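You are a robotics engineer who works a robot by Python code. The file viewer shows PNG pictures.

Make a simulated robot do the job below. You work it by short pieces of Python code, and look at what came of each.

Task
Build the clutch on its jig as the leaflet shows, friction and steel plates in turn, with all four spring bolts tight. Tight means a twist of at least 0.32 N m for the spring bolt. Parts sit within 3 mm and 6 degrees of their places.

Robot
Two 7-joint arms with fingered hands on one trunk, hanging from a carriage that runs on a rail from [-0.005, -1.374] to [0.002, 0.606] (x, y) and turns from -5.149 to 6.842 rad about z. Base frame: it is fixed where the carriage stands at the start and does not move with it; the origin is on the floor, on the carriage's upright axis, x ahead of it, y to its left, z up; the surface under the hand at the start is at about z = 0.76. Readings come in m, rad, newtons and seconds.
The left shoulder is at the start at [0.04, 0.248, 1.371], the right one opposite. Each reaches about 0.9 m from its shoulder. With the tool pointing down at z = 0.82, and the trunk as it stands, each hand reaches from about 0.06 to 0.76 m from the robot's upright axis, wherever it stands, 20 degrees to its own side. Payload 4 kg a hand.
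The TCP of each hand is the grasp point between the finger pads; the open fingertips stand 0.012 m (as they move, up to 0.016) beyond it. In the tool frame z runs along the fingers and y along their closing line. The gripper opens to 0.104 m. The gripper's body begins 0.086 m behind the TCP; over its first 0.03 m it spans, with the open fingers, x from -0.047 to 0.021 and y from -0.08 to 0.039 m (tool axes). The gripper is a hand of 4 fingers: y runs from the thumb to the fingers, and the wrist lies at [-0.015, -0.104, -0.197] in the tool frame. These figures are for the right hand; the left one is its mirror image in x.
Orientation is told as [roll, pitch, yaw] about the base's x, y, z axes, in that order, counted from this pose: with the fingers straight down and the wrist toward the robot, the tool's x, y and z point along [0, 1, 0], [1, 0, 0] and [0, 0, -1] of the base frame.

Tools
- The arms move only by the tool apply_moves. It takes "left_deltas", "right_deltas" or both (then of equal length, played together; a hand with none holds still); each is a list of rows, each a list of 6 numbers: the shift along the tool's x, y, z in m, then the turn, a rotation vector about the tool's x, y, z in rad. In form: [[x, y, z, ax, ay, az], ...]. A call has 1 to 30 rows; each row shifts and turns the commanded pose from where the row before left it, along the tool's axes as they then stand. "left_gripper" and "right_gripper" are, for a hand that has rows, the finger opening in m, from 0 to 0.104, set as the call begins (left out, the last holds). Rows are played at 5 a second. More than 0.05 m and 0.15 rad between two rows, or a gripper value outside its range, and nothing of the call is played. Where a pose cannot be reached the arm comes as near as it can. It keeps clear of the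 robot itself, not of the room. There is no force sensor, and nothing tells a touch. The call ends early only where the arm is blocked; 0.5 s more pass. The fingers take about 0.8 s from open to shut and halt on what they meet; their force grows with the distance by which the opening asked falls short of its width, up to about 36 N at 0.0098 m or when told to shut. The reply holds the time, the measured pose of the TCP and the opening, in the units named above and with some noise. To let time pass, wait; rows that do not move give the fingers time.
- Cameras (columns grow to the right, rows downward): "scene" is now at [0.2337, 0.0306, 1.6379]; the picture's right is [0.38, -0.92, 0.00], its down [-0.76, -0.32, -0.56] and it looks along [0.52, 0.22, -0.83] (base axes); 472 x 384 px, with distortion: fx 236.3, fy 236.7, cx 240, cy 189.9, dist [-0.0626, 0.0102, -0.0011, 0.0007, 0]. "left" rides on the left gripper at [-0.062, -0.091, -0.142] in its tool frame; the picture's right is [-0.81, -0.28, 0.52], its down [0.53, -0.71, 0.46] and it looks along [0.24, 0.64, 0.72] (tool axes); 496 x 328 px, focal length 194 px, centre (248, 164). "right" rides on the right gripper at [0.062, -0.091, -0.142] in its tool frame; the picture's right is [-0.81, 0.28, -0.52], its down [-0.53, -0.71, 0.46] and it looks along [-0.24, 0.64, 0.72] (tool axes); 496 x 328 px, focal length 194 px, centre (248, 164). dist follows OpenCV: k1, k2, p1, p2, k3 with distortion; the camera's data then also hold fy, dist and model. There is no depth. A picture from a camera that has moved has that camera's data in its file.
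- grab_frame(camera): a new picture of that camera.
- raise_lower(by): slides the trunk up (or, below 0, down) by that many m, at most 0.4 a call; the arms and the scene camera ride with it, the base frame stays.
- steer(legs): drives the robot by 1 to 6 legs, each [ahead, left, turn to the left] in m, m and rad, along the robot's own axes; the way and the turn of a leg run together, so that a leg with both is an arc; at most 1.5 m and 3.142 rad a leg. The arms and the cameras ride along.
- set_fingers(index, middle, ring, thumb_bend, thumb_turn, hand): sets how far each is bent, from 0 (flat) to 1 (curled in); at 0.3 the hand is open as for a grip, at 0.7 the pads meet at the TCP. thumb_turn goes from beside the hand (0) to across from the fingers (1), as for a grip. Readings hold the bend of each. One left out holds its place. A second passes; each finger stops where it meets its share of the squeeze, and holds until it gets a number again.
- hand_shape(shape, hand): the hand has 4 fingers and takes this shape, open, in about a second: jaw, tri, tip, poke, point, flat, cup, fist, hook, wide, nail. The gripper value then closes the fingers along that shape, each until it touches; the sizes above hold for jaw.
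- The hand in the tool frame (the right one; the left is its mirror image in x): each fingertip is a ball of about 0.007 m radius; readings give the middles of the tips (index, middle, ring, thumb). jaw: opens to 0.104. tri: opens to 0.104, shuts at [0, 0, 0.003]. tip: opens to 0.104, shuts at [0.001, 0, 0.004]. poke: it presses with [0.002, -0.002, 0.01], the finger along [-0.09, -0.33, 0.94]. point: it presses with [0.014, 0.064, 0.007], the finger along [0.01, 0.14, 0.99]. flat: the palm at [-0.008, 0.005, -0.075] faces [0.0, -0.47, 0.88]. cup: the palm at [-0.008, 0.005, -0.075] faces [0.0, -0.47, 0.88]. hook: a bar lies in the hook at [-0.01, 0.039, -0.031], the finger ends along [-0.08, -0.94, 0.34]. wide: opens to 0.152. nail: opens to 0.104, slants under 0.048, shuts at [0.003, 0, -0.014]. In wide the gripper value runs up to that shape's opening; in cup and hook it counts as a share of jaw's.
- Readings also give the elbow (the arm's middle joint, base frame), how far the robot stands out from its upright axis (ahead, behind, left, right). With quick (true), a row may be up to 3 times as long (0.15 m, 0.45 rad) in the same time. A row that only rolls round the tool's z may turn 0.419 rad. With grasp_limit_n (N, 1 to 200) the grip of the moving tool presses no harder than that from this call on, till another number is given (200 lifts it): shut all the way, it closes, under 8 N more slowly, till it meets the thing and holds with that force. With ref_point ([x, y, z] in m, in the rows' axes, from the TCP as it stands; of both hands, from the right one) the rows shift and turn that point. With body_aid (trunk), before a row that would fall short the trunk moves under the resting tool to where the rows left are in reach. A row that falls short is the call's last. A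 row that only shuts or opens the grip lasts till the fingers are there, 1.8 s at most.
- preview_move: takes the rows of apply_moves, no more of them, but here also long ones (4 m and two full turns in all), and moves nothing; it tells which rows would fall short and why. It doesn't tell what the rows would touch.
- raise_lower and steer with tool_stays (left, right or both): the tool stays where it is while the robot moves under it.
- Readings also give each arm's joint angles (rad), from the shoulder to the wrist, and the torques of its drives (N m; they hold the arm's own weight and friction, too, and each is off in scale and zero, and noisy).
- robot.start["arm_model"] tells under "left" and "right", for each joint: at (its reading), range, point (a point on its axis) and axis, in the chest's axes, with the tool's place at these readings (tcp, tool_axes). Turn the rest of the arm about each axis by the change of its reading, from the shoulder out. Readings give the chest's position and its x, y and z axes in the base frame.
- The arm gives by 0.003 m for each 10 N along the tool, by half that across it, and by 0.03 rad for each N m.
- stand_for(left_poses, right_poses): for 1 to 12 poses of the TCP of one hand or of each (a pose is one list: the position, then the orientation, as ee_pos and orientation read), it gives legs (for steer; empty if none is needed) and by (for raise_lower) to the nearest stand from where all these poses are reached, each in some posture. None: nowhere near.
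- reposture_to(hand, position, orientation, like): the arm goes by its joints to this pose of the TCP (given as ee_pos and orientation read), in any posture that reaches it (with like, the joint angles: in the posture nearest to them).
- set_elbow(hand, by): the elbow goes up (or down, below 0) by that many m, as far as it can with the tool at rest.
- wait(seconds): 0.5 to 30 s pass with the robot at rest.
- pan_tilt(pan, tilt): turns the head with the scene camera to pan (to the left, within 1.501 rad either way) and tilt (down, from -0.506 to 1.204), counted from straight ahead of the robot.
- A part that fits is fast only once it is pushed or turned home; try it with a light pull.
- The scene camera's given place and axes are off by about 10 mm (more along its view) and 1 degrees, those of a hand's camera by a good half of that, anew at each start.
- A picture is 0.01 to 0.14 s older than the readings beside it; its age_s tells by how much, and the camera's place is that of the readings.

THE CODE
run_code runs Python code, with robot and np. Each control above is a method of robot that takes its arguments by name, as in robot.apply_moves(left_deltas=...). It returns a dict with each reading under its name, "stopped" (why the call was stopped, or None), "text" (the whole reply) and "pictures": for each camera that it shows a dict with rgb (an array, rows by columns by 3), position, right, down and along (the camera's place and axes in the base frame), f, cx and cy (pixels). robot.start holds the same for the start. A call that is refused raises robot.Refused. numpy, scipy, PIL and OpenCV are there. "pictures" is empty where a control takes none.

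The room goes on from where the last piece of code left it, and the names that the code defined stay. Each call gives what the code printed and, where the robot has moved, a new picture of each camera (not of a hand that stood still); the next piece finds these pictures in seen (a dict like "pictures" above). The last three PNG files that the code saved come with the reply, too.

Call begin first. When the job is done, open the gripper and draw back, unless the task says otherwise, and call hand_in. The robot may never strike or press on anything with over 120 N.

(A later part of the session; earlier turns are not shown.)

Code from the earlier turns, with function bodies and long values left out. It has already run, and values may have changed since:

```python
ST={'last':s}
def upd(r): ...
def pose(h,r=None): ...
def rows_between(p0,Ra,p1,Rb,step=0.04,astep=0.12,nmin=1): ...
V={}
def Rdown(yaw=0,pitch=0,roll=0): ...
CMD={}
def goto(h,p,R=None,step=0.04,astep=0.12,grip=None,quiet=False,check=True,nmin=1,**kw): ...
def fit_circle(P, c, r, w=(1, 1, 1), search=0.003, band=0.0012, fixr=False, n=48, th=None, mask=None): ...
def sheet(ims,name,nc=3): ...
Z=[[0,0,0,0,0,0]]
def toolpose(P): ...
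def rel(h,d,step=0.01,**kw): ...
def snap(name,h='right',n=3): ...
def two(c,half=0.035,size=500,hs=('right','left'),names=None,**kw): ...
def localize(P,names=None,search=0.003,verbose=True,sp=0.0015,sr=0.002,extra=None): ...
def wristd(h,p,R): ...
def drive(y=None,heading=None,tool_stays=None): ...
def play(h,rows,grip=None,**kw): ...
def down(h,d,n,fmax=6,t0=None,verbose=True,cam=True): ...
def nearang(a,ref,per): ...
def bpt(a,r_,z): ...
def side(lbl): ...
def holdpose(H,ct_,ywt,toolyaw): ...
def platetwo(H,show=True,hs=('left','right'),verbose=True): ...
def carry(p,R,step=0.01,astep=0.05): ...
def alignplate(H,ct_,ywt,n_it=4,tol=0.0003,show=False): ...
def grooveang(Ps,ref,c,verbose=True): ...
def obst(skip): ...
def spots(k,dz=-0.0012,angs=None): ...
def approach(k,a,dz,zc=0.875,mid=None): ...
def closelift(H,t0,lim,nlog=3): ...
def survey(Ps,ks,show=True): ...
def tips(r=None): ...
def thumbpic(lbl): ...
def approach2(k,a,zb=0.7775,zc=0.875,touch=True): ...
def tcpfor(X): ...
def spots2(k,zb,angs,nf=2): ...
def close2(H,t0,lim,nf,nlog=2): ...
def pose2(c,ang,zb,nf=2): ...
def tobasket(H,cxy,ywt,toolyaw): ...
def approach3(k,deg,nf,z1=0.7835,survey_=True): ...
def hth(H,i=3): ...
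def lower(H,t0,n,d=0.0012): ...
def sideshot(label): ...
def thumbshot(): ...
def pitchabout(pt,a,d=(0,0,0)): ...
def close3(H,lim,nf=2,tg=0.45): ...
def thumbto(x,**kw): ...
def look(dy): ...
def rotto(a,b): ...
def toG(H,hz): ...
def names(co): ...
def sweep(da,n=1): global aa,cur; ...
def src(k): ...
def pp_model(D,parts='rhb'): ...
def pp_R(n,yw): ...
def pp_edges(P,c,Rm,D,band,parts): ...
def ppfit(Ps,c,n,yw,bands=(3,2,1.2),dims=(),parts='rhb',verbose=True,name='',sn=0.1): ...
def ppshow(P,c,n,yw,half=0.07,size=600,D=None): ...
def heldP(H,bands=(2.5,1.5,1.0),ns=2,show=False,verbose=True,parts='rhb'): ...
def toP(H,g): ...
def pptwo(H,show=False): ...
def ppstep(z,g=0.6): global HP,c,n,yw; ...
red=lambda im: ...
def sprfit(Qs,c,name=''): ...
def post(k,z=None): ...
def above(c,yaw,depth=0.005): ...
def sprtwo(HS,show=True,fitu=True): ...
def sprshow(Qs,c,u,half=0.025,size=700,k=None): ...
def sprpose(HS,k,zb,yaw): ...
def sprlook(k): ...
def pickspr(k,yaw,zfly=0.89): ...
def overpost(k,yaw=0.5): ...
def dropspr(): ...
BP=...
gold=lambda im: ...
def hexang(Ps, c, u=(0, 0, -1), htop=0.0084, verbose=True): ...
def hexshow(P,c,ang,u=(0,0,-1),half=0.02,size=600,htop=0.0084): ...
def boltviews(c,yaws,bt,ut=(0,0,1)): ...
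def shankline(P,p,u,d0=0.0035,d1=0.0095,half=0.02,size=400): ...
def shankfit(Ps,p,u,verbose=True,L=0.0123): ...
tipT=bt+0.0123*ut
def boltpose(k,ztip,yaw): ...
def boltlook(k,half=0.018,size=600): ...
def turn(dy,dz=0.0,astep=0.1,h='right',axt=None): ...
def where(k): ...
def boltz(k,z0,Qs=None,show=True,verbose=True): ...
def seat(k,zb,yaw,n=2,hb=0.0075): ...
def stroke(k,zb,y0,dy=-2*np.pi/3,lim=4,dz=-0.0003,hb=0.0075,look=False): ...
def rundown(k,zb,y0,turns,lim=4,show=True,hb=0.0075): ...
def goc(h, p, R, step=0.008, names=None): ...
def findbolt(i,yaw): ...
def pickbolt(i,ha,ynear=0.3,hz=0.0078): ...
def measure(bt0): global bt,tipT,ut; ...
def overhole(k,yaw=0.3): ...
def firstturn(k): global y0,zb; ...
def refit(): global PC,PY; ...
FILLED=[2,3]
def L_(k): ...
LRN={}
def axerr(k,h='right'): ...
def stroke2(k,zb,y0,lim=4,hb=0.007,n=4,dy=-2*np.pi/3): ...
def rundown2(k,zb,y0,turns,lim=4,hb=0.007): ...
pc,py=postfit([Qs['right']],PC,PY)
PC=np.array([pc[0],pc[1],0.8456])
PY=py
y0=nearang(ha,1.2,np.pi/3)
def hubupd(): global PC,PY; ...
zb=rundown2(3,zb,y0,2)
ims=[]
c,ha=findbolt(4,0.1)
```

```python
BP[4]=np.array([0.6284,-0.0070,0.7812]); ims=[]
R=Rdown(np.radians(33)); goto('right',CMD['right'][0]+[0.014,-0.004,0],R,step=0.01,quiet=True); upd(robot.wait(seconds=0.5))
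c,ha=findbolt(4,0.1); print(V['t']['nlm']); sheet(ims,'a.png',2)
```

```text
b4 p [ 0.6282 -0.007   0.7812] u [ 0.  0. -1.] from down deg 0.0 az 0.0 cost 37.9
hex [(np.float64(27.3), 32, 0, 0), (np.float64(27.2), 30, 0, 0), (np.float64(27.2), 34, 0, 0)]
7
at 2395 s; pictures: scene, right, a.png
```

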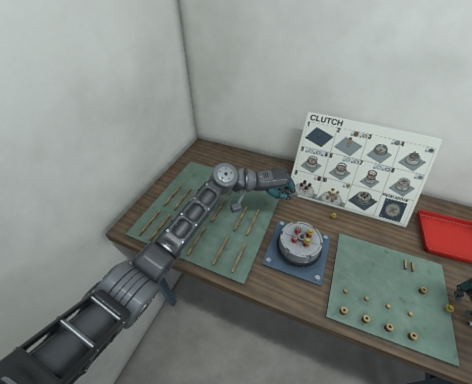

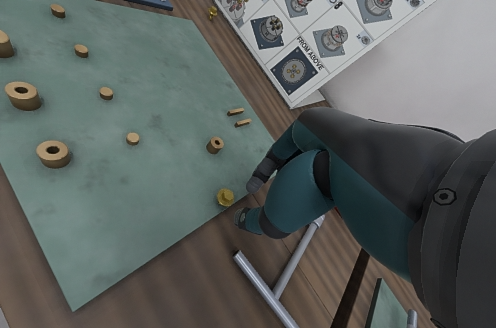

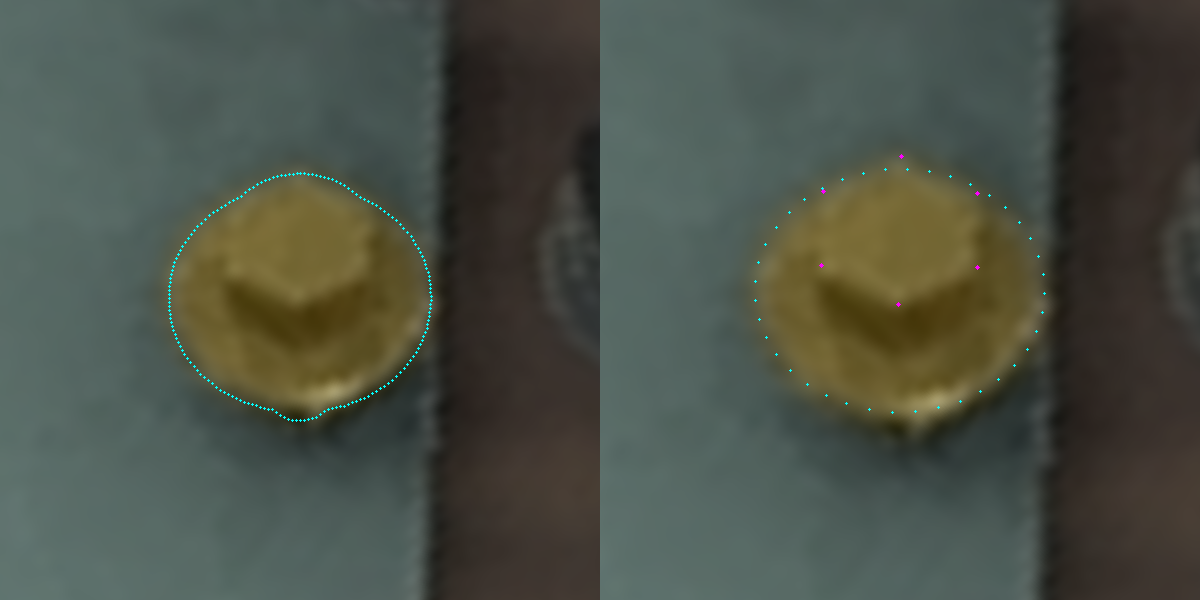

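```python
BP[4]=np.array([0.6283,-0.0070,0.7811]); ims=[]
bt=pickbolt(4,np.radians(32),0.5); sheet(ims,'a.png',3)
```

```text
fine right [ 0.9 -0.3 -3.8] [12.  7. 42.] lm7 -> [-0.3 -1.  -0.8] [ 3.  3. 23.] lm8 -> [-0.1  0.3 -0.3] [ 2.  2. 11.] lm7
fine right [ 0.2  0.2 -1.1] [ 3.  1. 12.] lm6 -> [ 0.1  0.3 -0.6] [3. 2. 6.] lm6 -> [-0.6 -0.2  0.8] [-4. -9. -4.] lm6 -> [-0.3 -0.1  0.3] [ 2.  2. -5.] lm6
t=2402.4 grip right 0.0 -> gap 0.0052 tips [[0.0009, 0.0089, 0.0033], [-0.0077, -0.004, -0.0516], [-0.0249, -0.0073, -0.0603], [-0.0007, -0.0104, 0.0027]]
bt [ 0.63101864 -0.8947682  12.51873459]
0.0048 [[0.0009, 0.0089, 0.0033], [-0.0077, -0.004, -0.0516], [-0.0249, -0.0073, -0.0603], [-0.0007, -0.0104, 0.0027]]
at 2404 s; pictures: scene, right, a.png
```

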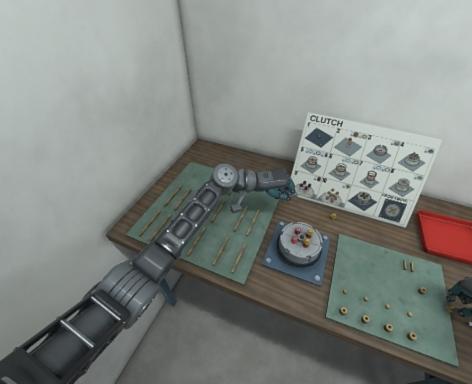

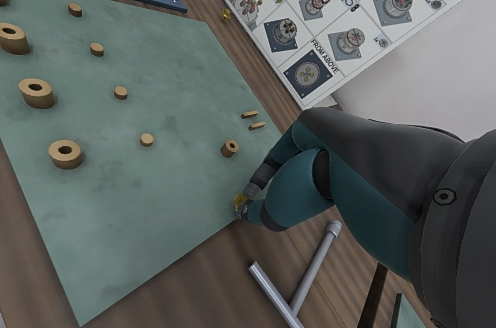

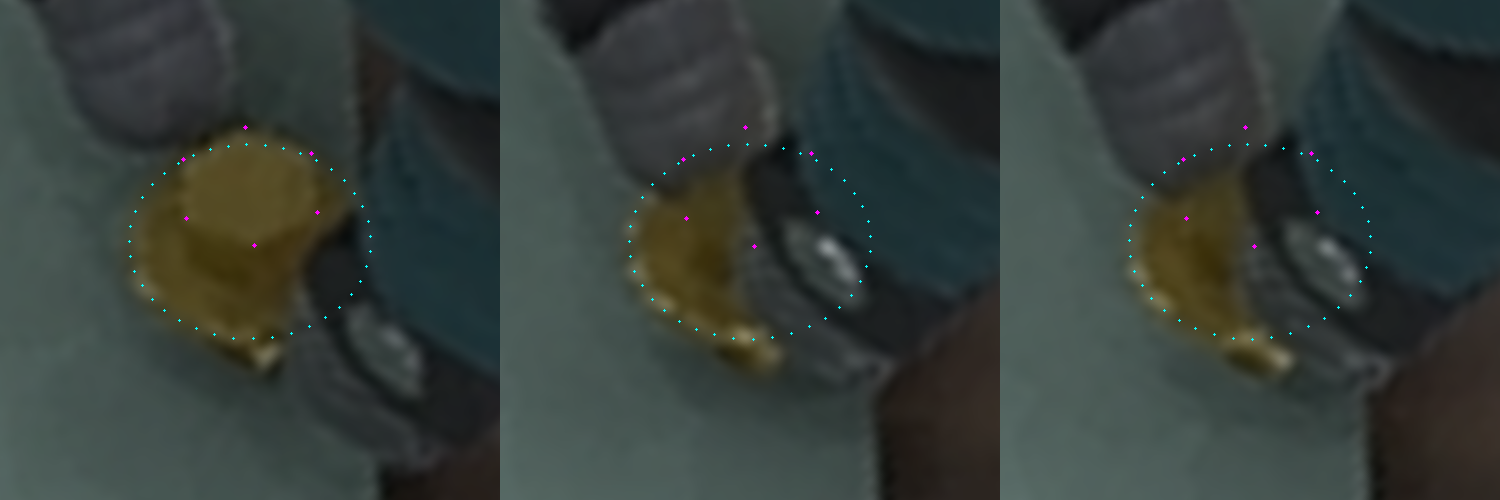

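```python
ims=[]
for i in range(3):
    P=snap('t','right',3); Q=localize(P,verbose=False); q,Rq=toolpose(P); ims.append(hexshow(Q,q+Rq@bt,np.radians(32),size=500)); print(ST['last']['right_finger_gap'],ST['last']['right_fingertips']); upd(robot.wait(seconds=4))
sheet(ims,'a.png',3)
```

```text
0.0048 [[0.0009, 0.0089, 0.0033], [-0.0077, -0.004, -0.0516], [-0.0249, -0.0073, -0.0603], [-0.0007, -0.0104, 0.0027]]
0.0048 [[0.0009, 0.0089, 0.0033], [-0.0077, -0.004, -0.0516], [-0.0249, -0.0073, -0.0603], [-0.0007, -0.0104, 0.0027]]
0.0048 [[0.0009, 0.0089, 0.0033], [-0.0077, -0.004, -0.0516], [-0.0249, -0.0073, -0.0603], [-0.0007, -0.0104, 0.0027]]
at 2416 s; pictures: scene, a.png
```

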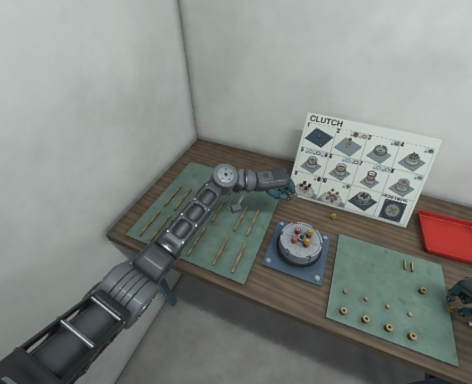

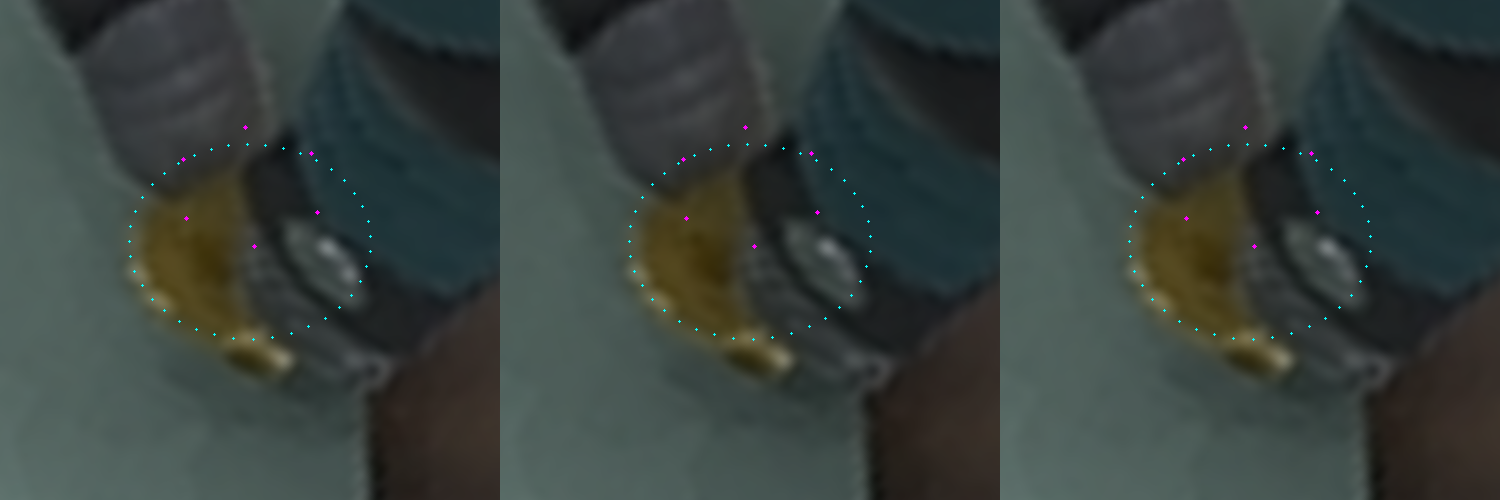

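```python
rel('right',[0,0,0.03],step=0.005,quiet=True)
goto('right',[0.635,0.25,0.825],Rdown(0.55),step=0.015,quiet=True); print(ST['last']['right_fingertips'])
rel('right',[0,0,0.072],step=0.012,quiet=True)
ims=[]; measure(np.array([0.0008,-0.0008,0.0125])); sheet(ims,'a.png',3)
```

```text
[[0.0009, 0.0089, 0.0033], [-0.0077, -0.004, -0.0516], [-0.0249, -0.0073, -0.0603], [-0.0007, -0.0104, 0.0027]]
shank p [ -2.6   1.1 -12.7] u [ 0.016 -0.003 -1.   ] tip [ -2.4   1.  -25. ] w [np.float64(4.2), np.float64(4.1), np.float64(4.1)] rms mm 0.09
shank p [ -2.6   1.  -12.7] u [ 0.019 -0.003 -1.   ] tip [ -2.4   1.  -25. ] w [np.float64(4.3), np.float64(4.1), np.float64(4.1)] rms mm 0.09
[ 1.04104125 -2.60288678 12.71171375] [-0.00320319  0.01896604  0.999815  ]
at 2431 s; pictures: scene, right, a.png
```

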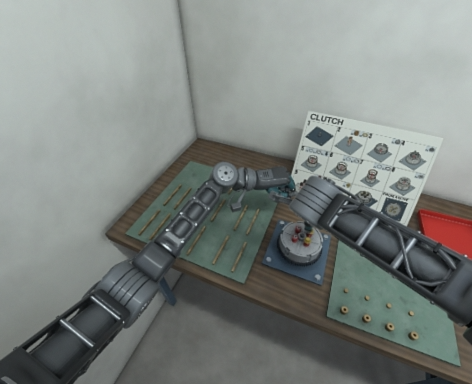

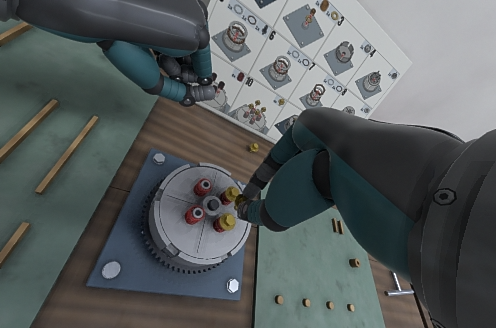

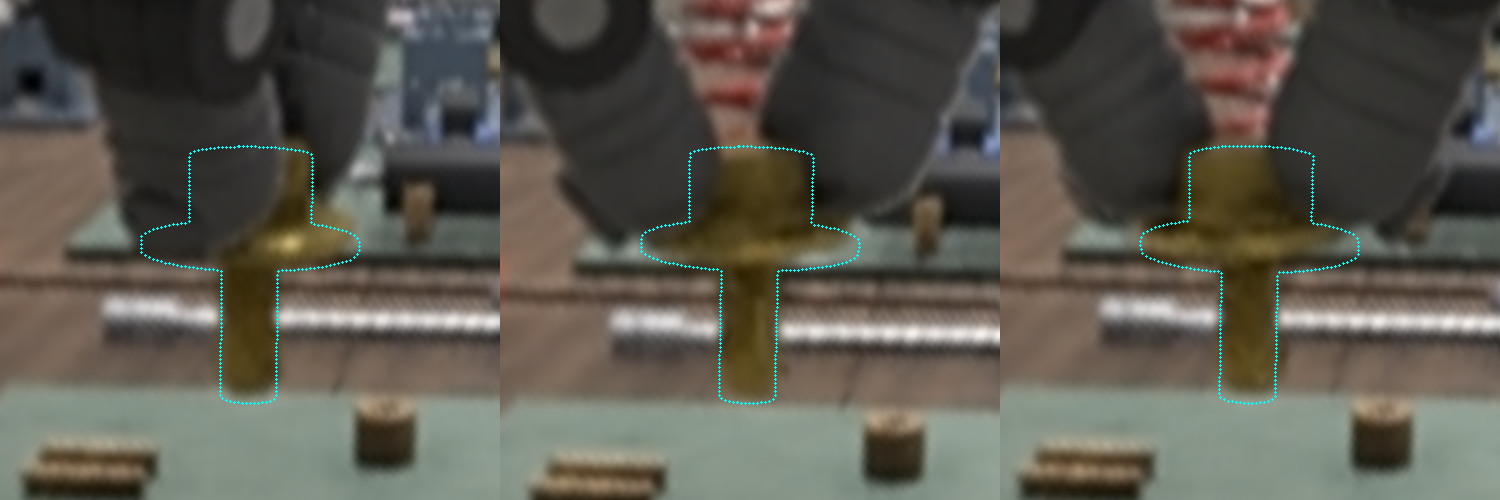

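```python
hubupd(); ims=overhole(0,0.5); sheet(ims,'a.png',2)
```

```text
hub turn deg [0.5 1.1]
fine right [ 1.7 -0.4  0. ] [ 6.  2. 45.] lm9 -> [-1.   0.5  0.1] [ 7.  2. 19.] lm9
fine right [ 0.4 -0.6  0.9] [ 5.  1. 18.] lm9 -> [ 0.6 -0.3  0.9] [6. 3. 9.] lm9 -> [ 0.6 -0.3 -0.3] [-1. -1.  2.] lm9 -> [-0.4 -0.4 -0.2] [-2. -2. -0.] lm9 -> [-0.4 -0.3 -0.1] [-2. -2.  0.] lm9
tip-hole [0.4 0.4 3.2] hole seen [ 0.  -1.9  0. ] 0.92 shank lateral mm [1.1 0.6 0.2 0.3 0.3 0.3 0.4]
at 2436 s; pictures: scene, right, a.png
```

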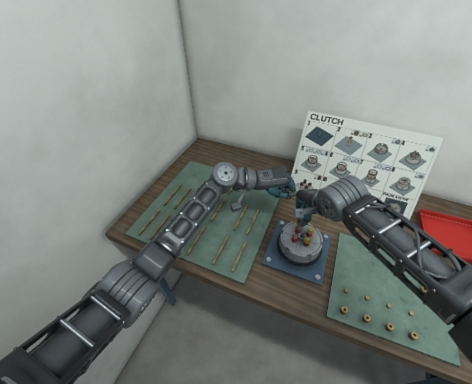

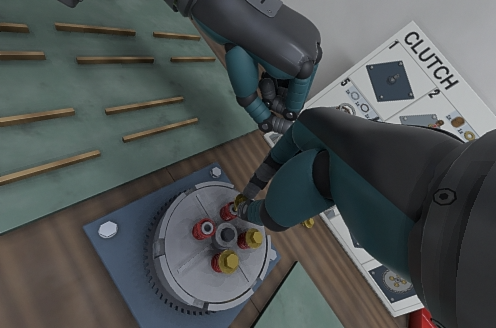

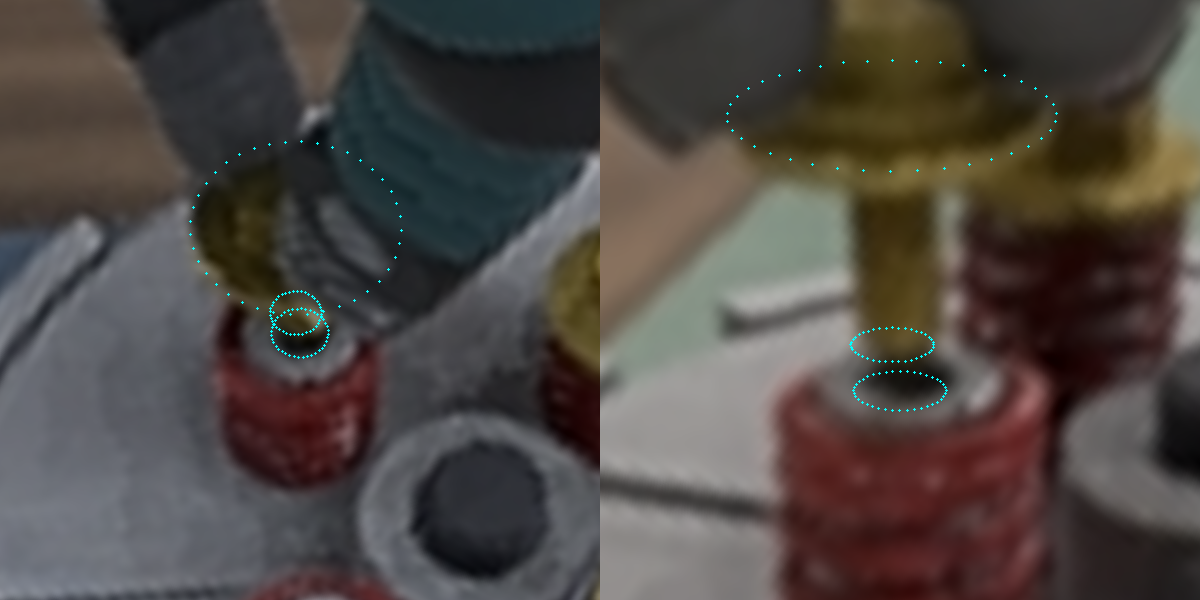

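```python
rel('right',[-0.0006,-0.0002,0],quiet=True)
t0=np.array(ST['last']['right_joint torques']); ims=[]
for i in range(3):
    ok,t0=down('right',[0,0,-0.001],2 if i<2 else 3,fmax=1.8,t0=t0); ims+=boltlook(0,size=500)
    if not ok: break
sheet(ims,'a.png',2); print(ST['last']['right_fingertips'])
```

```text
cmd z 0.8678 at [0.6855 0.4191 0.8733] F [-0.8 -0.4  0.7]
  cmd z 0.8668 at [0.6856 0.4192 0.8723] F [-0.7 -0.2  0.5]
tip-hole [-0.1 -0.8  1.7] hole seen [ 0.2 -1.9  0. ] 0.75 shank lateral mm [1.3 0.3 0.2 0.1 0.2 0.4 0.5]
  cmd z 0.8658 at [0.6851 0.4201 0.8706] F [-0.5 -0.2  0.6]
  cmd z 0.8648 at [0.6851 0.4202 0.8704] F [0.1 0.1 0.1]
tip-hole [-0.5  0.1 -0.2] hole seen [ 0.6 -0.9  0. ] 0.6 shank lateral mm [0.7 0.3 0.5 0.6 0.6 0.7 0.8]
  cmd z 0.8638 at [0.6855 0.4198 0.8691] F [ 0.2  0.1 -0.2]
  cmd z 0.8628 at [0.6857 0.4192 0.8687] F [-0.7 -0.2  0.8]
  cmd z 0.8618 at [0.6854 0.4193 0.8676] F [-0.1  0.2  0.6]
tip-hole [-0.1 -0.7 -2.9] hole seen [ 2.4 -2.1  0. ] 0.69 shank lateral mm [0.7 0.5 0.6 0.6 0.7 0.5 0.4]
[[0.0009, 0.0089, 0.0033], [-0.0077, -0.004, -0.0516], [-0.0249, -0.0073, -0.0603], [-0.0007, -0.0104, 0.0027]]
at 2440 s; pictures: scene, right, a.png
```

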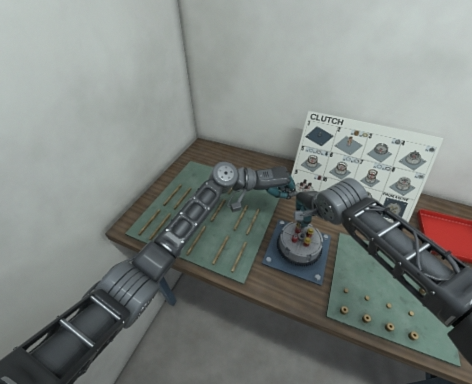

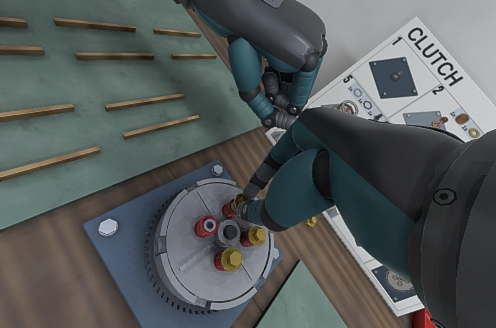

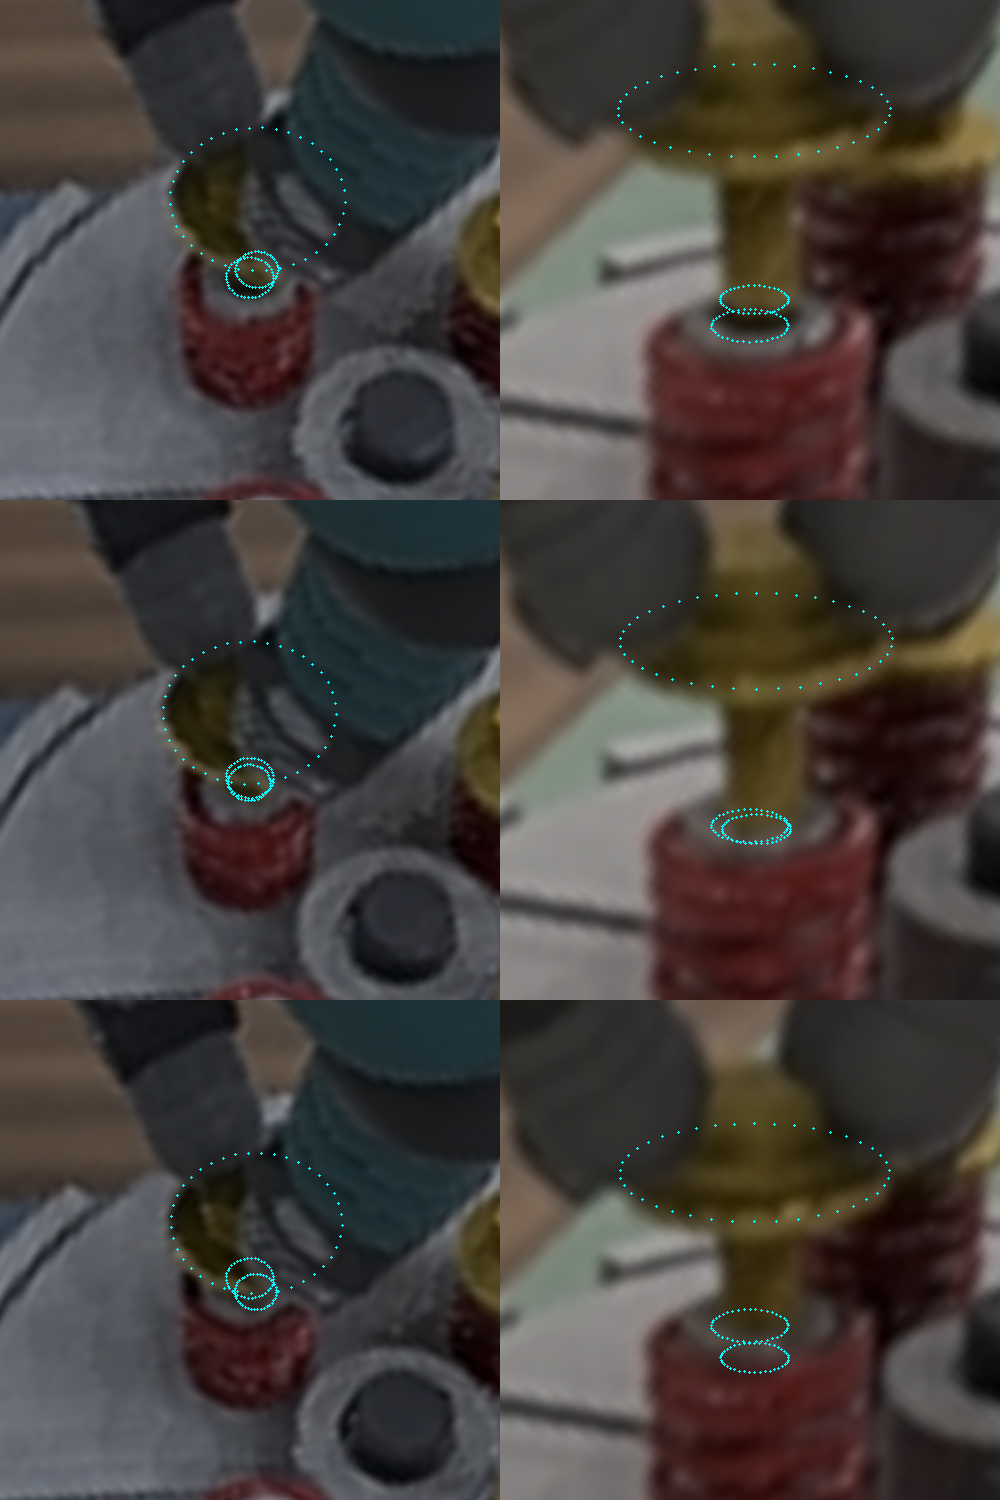

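```python
ims=[]
ok,t0=down('right',[0,0,-0.001],8,fmax=2.5,t0=t0); Qs=two(post(0)+[0,0,0.004],0.018,450)
q,Rq=toolpose(V['kright']); dep=(q+Rq@tipT-post(0))*1000; print('tip',dep,ST['last']['right_fingertips'])
if dep[2]<-6.5 and not ok:
    FILLED=[2,3,0]; firstturn(0)
sheet(ims,'a.png',3)
```

```text
cmd z 0.8608 at [0.6853 0.4187 0.8666] F [-0.3  0.1  0.4]
  cmd z 0.8598 at [0.6853 0.4189 0.866 ] F [0.4 0.3 0.1]
  cmd z 0.8588 at [0.6843 0.4188 0.8641] F [0.3 0.4 0.6]
  cmd z 0.8578 at [0.6847 0.419  0.8636] F [0.5 0.4 0.9]
  cmd z 0.8568 at [0.6848 0.4192 0.8633] F [-0.8 -0.2  2.2]
  cmd z 0.8558 at [0.6855 0.4194 0.8626] F [0.1 0.2 3.8]
  contact
tip [-0.08705564 -0.63112873 -7.99467733] [[0.0009, 0.0089, 0.0033], [-0.0073, -0.0041, -0.0528], [-0.0249, -0.0073, -0.0603], [-0.0007, -0.0104, 0.0027]]
t=2443.8 grip right 0.0 -> gap 0.0037 tips [[0.0022, 0.0087, 0.0038], [-0.0077, -0.0026, -0.0544], [-0.0253, -0.006, -0.0624], [-0.0007, -0.0104, 0.0027]]
yaw -0.746 axis err [ 0.6 -1.6 13.2] lm 12 tq [17.85, -0.27, 3.92, -0.04, -0.3, -0.2, 0.05] gap 0.0053
bolt 0 flange underside above post mm 5.3 dx 0.0008
hex [(np.float64(43.1), 40, 0, 0.0006), (np.float64(43.1), 38, 0, 0.0006), (np.float64(42.9), 42, 0, 0.0006)]
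y0 0.6981317007977318 expected 1.3443951023931953
at 2452 s; pictures: scene, right, a.png
```

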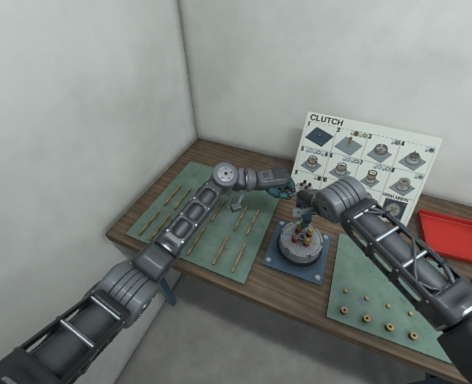

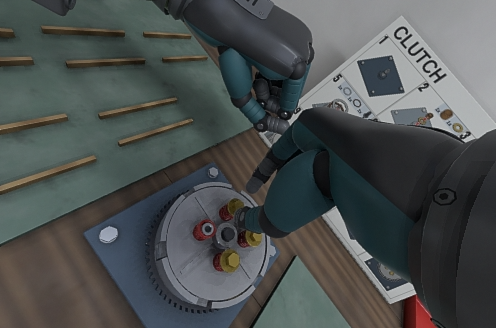

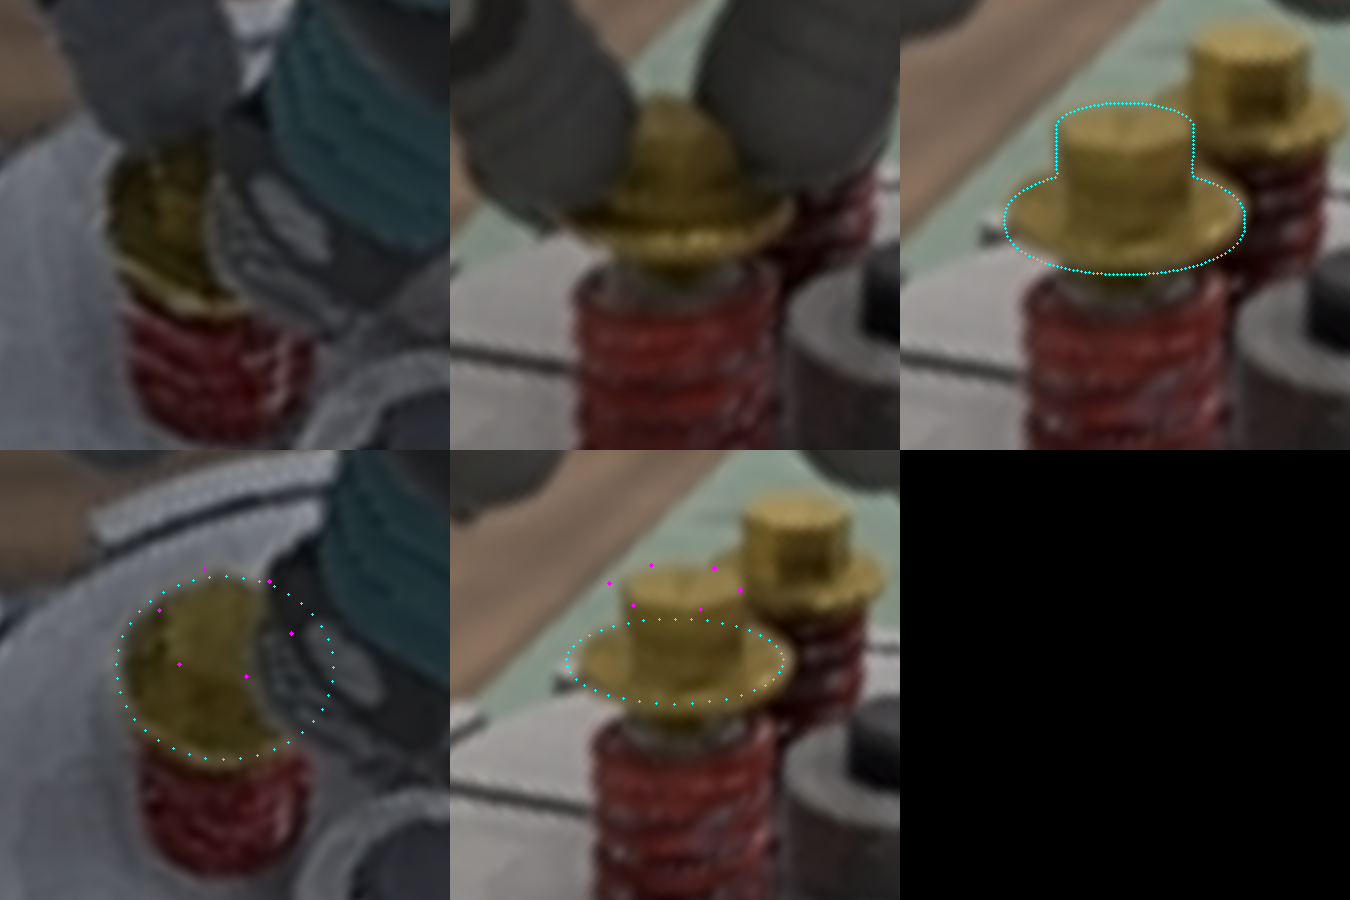

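```python
def hexat(k,zb):
    d=-0.012*CMD['right'][1][:,0]; rel('right',d,step=0.012,quiet=True); upd(robot.wait(seconds=0.5))
    Q=localize(snap('t','right',4),verbose=False); b0=post(k,zb); ha=hexang([Q],b0); ims.append(hexshow(Q,b0,ha,size=450)); rel('right',-d,step=0.012,quiet=True); return ha
ims=[]; hubupd(); ha=hexat(0,zb); sheet(ims,'a.png',2)
for yw in (1.2,1.4,1.6):
    R=Rdown(yw); print(yw,wristd('right',post(0,0.86),R), robot.preview_move(right_deltas=rows_between(*CMD['right'],CMD['right'][0],R,0.03,0.15))['text'][:150])
```

```text
hub turn deg [0.5]
hex [(np.float64(25.8), 30, 0, 0), (np.float64(25.8), 28, 0, 0), (np.float64(25.7), 32, 0, 0)]
1.2 0.6645044395600193 every row is in reach
right fingertips at the last pose, as now bent (base frame): [[0.691, 0.433, 0.873], [0.691, 0.411, 0.925], [0.704, 0.402, 0.933
1.4 0.6840447967876454 every row is in reach
right fingertips at the last pose, as now bent (base frame): [[0.688, 0.434, 0.873], [0.692, 0.413, 0.925], [0.707, 0.407, 0.933
1.6 0.704693475534627 right hand would fall short: row 7, 8 (row 7: the arm is stretched; short by 0.0 m and 0.07 rad; no clear posture reaches the last pose from here; it
at 2454 s; pictures: scene, a.png
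```

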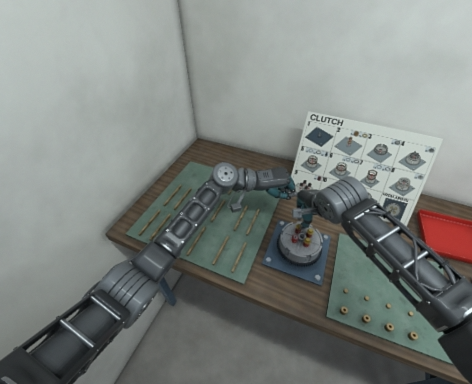

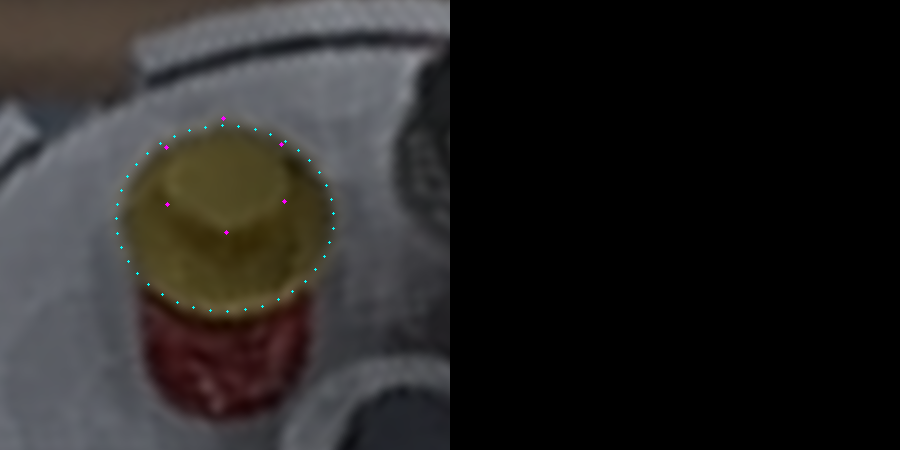

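```python
k=0; ims=[]; zb=PC[2]+0.005
turn(0.524-ST['last']['right_orientation'][2],astep=0.15); play('right',Z,grip=0.019)
e,_=axerr(k); rel('right',[-e[0],-e[1],zb-PC[2]+0.008-e[2]],step=0.005,quiet=True)
stroke2(k,zb,0.524,dy=-1.47); LRN.pop(k); y0=0.524-1.47+2*np.pi/3
rel('right',[0,0,0.016],step=0.008,quiet=True); turn(y0-ST['last']['right_orientation'][2],astep=0.15); zb=boltz(k,zb); ha=hexat(k,zb); print(np.degrees(y0)%60)
zb=rundown2(k,zb-0.0003,y0,2); hubupd(); sheet(ims,'a.png',4)
```

```text
fine right [-1.  -0.7 -0.2] [  2. -16.   2.] lm10 -> [0.4 1.2 0.2] [ 8. -3. -6.] lm10 -> [ 0.3 -0.1 -1. ] [  5. -10.  -2.] lm10 -> [ 0.  -0.4 -0.4] [ 2. -3. -2.] lm10
  gap 0.0082 -> 0.0061 sep 0.0208 errs [[0.1, 0.7, 0.8], [0.8, 0.4, 1.2], [0.7, -0.8, 1.2], [-0.3, -1.6, 1.6]]
bolt 0 flange underside above post mm 5.0 dx 0.0008
hex [(np.float64(22.5), 12, 0, 0), (np.float64(22.5), 10, 0, 0), (np.float64(22.5), 14, 0, 0)]
5.798192580624118
fine right [-0.5 -0.  -1.3] [ 2. -3. -1.] lm12 -> [-0.6 -0.2 -0.5] [ 2. -3. -2.] lm11 -> [ 0.  -0.5 -0.3] [ 1. -3. -2.] lm12 -> [ 0.4 -0.1 -0. ] [ 2. -3. -2.] lm12
  gap 0.0041 -> 0.0064 sep 0.0203 errs [[0.7, -0.2, 1.4], [0.7, -1.1, 1.7], [1.1, -1.4, 1.5], [-0.3, -3.0, 1.6]]
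fine right [ 0.3  0.7 -1.3] [  3.  -0. -40.] lm12 -> [ 0.8  1.3 -0. ] [ -3.  -4. -11.] lm12 -> [ 0.2 -0.2 -0. ] [ 3. -1. -5.] lm12
  gap 0.007 -> 0.0076 sep 0.021 errs [[1.0, 0.2, 0.2], [0.9, -0.7, 0.3], [0.9, -1.0, 0.3], [0.3, -1.6, 0.4]]
fine right [ 1.2  0.2 -0.8] [ -3.   5. -48.] lm11 -> [ 0.1 -0.8 -1.3] [ -1.  -1. -20.] lm11 -> [0.2 0.5 0.6] [ -1.   0. -10.] lm12 -> [ 0.5 -0.6 -0.8] [-2.  0. -1.] lm12
  gap 0.0116 -> 0.0076 sep 0.0227 errs [[0.4, 0.0, 0.8], [0.2, -0.2, 0.9], [0.7, -1.1, 0.6], [0.0, -1.6, 0.8]]
bolt 0 flange underside above post mm 4.4 dx 0.0008
fine right [ 0.  -0.6 -0.7] [ -2.   2. -38.] lm11 -> [ 0.4  0.3 -0.2] [ -0.   4. -12.] lm12 -> [ 0.3  0.3 -0.1] [ -1.   3. -11.] lm12 -> [0.3 0.5 0.1] [ 1. -2. -5.] lm12
  gap 0.0055 -> 0.0058 sep 0.0207 errs [[0.8, -0.3, 0.4], [0.3, 0.1, 0.2], [0.0, 0.0, 0.5], [0.0, -0.4, 0.5]]
fine right [ 0.2 -1.  -1.2] [ -1.   0. -36.] lm12 -> [ 0.6  0.4 -0.3] [  0.   1. -16.] lm12 -> [-0.9  1.  -0.7] [ 0.  0. -6.] lm12 -> [-0.   0.  -0.4] [-0.  0. -6.] lm12
  gap 0.0067 -> 0.008 sep 0.0211 errs [[-0.1, 0.4, 0.4], [0.5, -0.2, 0.4], [0.5, -0.1, 0.2], [0.7, -1.3, 0.2]]
fine right [ 1.1 -0.4 -1.1] [ -4.   4. -26.] lm12 -> [ 0.6  0.8 -0.4] [ -1.   4. -23.] lm12 -> [-0.2 -0.1  0.5] [ 9. -0.  1.] lm12 -> [-0.1 -0.2 -0. ] [ 4. -2.  2.] lm12
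  gap 0.0055 -> 0.0067 sep 0.0223 errs [[0.7, 0.1, 0.0], [0.9, -0.7, 0.3], [0.3, -1.2, 0.2], [-0.1, -0.8, 0.0]]
bolt 0 flange underside above post mm 3.2 dx 0.0008
hub turn deg [0.]
at 2567 s; pictures: scene, right, a.png
```

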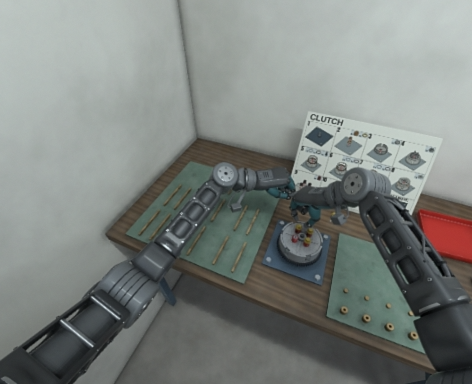

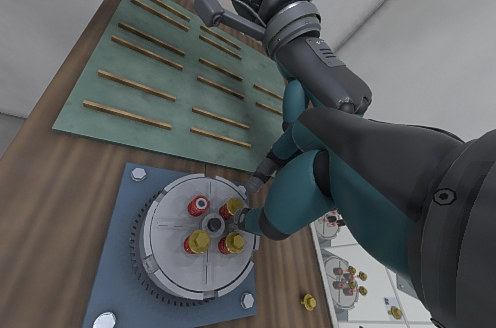

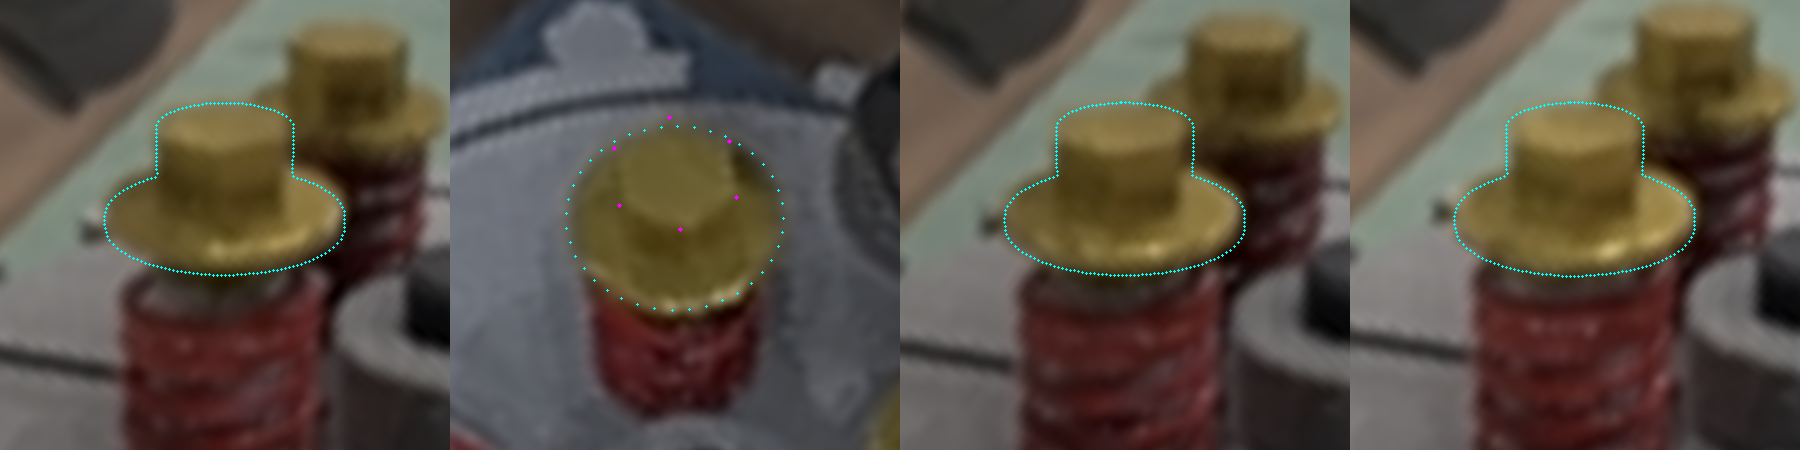

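```python
import io,contextlib
def quiet(f,*a,keep=('bolt','poor','hub','gap'),**k):
    b=io.StringIO()
    try:
        with contextlib.redirect_stdout(b): return f(*a,**k)
    finally: print('\n'.join(l[:60] for l in b.getvalue().split('\n') if any(w in l for w in keep)))
ims=[]; zb=quiet(rundown2,0,zb-0.0003,y0,3); hubupd(); sheet(ims,'a.png',4)
```

```text
gap 0.0117 -> 0.0092 sep 0.0214 errs [[-0.5, 0.4, 0.0], [-
  gap 0.0078 -> 0.0086 sep 0.0221 errs [[-0.5, -1.1, -0.1], 
  gap 0.0081 -> 0.0069 sep 0.0213 errs [[-0.9, 0.4, 0.7], [-
bolt 0 flange underside above post mm 2.4 dx 0.0008
  gap 0.005 -> 0.0059 sep 0.0216 errs [[1.2, -0.2, -0.1], [0
  gap 0.0041 -> 0.0065 sep 0.0217 errs [[0.4, -0.1, 0.5], [0
  gap 0.0048 -> 0.0039 sep 0.0203 errs [[0.4, -0.2, 0.6], [0
bolt 0 flange underside above post mm 1.4 dx 0.0008
  gap 0.0074 -> 0.0072 sep 0.0191 errs [[-0.8, 1.6, 0.2], [-
  gap 0.0129 -> 0.0105 sep 0.0161 errs [[-0.1, 0.2, -0.9], [
  gap 0.0073 -> 0.0102 sep 0.0186 errs [[-0.1, -0.5, 0.3], [
bolt 0 flange underside above post mm 1.0 dx 0.0008
hub turn deg [1.6]
at 2705 s; pictures: scene, a.png
```

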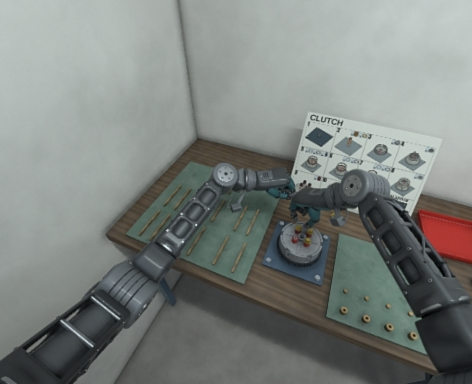

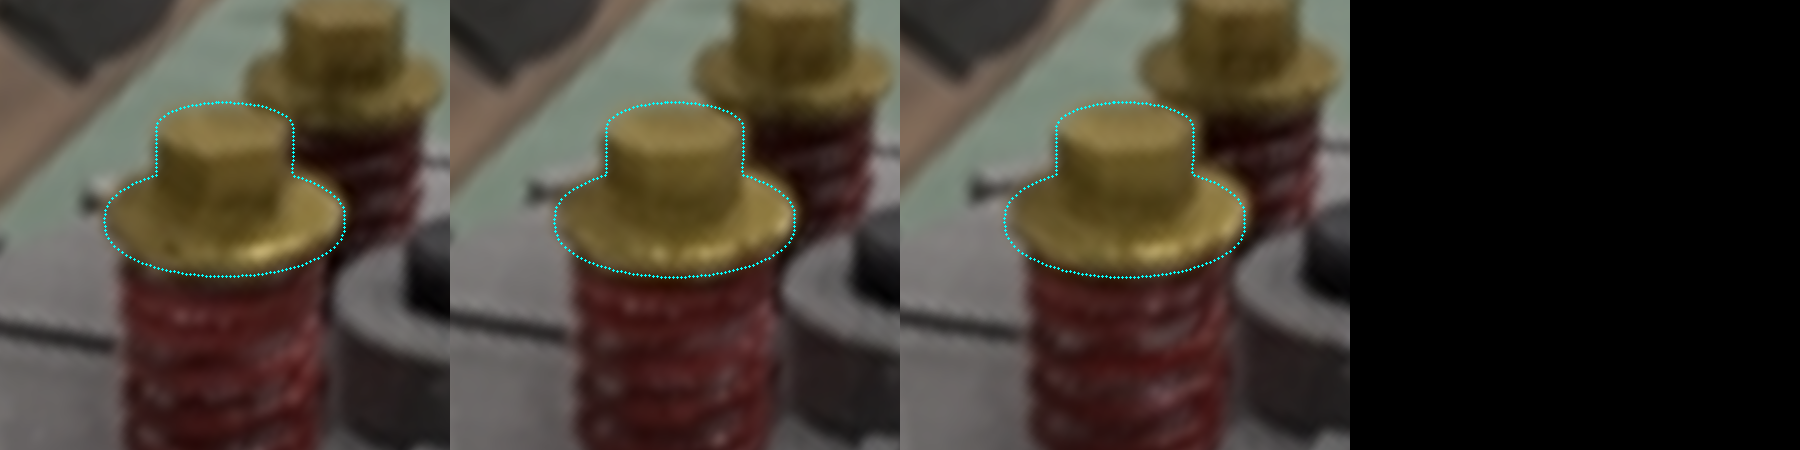

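```python
rel('right',[0,0,0.03],step=0.01,quiet=True)
goto('right',[0.68,0.20,0.92],Rdown(0.0),quiet=True)
drive(y=0.35); drive(heading=0.38)
print(pose('left')[0],pose('right')[0])
for yw in (-0.5,0,0.5): print(yw,wristd('right',BP[3]+[0,0,0.012],Rdown(yw)))
```

```text
t=2709.7 left: [0.775, 0.4098, 0.8811] [0.196, -0.684, -1.158] gap 0.0002 | right: [0.7317, 0.1293, 0.9288] [-0.001, -0.019, 0.262] gap 0.021 stopped: None
robot [0.004, 0.3504, -0.105] chest [0.0011, 0.3492, 1.122] out [0.797, 0.094, 0.389, 0.439] elbows [0.3224, 0.6417, 0.9302] [0.3049, -0.0463, 1.1052] stopped None
t=2712.4 left: [0.6607, 0.7601, 0.8807] [0.197, -0.683, -0.679] gap 0.0002 | right: [0.7516, 0.4904, 0.9282] [-0.002, -0.019, 0.743] gap 0.021 stopped: None
robot [-0.0009, 0.3521, 0.382] chest [0.001, 0.3493, 1.122] out [0.797, 0.094, 0.389, 0.439] elbows [0.1541, 0.7585, 0.9307] [0.4551, 0.1405, 1.1025] stopped None
[0.6607 0.76   0.8808] [0.7517 0.4903 0.9281]
-0.5 0.6624891026317248
0 0.6418392880615553
0.5 0.6499093887134588
at 2713 s; pictures: scene, right, left
```

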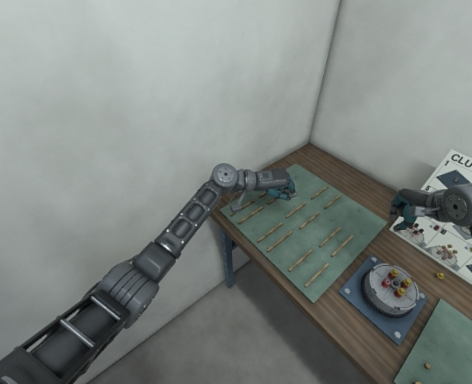

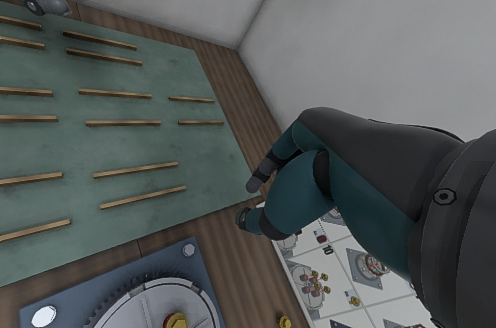

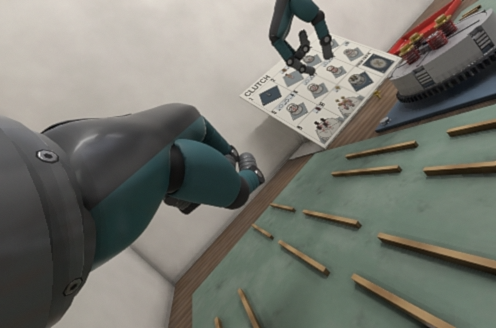

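```python
goto('right',[0.80,0.32,0.90],Rdown(0.1),quiet=False)
ims=[]
goto('right',BP[3]+[-0.006,-0.014,0.055],Rdown(0.1),step=0.015,quiet=True); goc('right',BP[3]+[-0.004,-0.014,0.035],Rdown(0.1)); upd(robot.wait(seconds=0.5))
c,ha=findbolt(3,0.1); print(V['t']['nlm'])
goto('right',CMD['right'][0]+[0.004,0.001,0],Rdown(0.55),step=0.01,quiet=True); upd(robot.wait(seconds=0.5))
c2,ha2=findbolt(3,0.3); print(V['t']['nlm']); sheet(ims,'a.png',2)
```

```text
t=2714.5 right [0.8, 0.3198, 0.8991] [0.001, 0.001, 0.099] gap 0.021 err mm [ 0.  -0.2 -0.9] mrad [ 1.  1. -1.]
b3 p [0.8369 0.3183 0.773 ] u [ 0.  0. -1.] from down deg 0.0 az 0.0 cost 20.9
hex [(np.float64(26.8), 48, 0, 0), (np.float64(26.8), 50, 0, 0), (np.float64(26.8), 46, 0, 0)]
3
b3 p [0.8367 0.3176 0.773 ] u [ 0.  0. -1.] from down deg 0.0 az 0.0 cost 18.6
hex [(np.float64(25.1), 42, 0.0006, 0.0006), (np.float64(25.0), 40, 0.0006, 0.0006), (np.float64(25.0), 44, 0.0006, 0.0006)]
5
at 2720 s; pictures: scene, right, a.png
```

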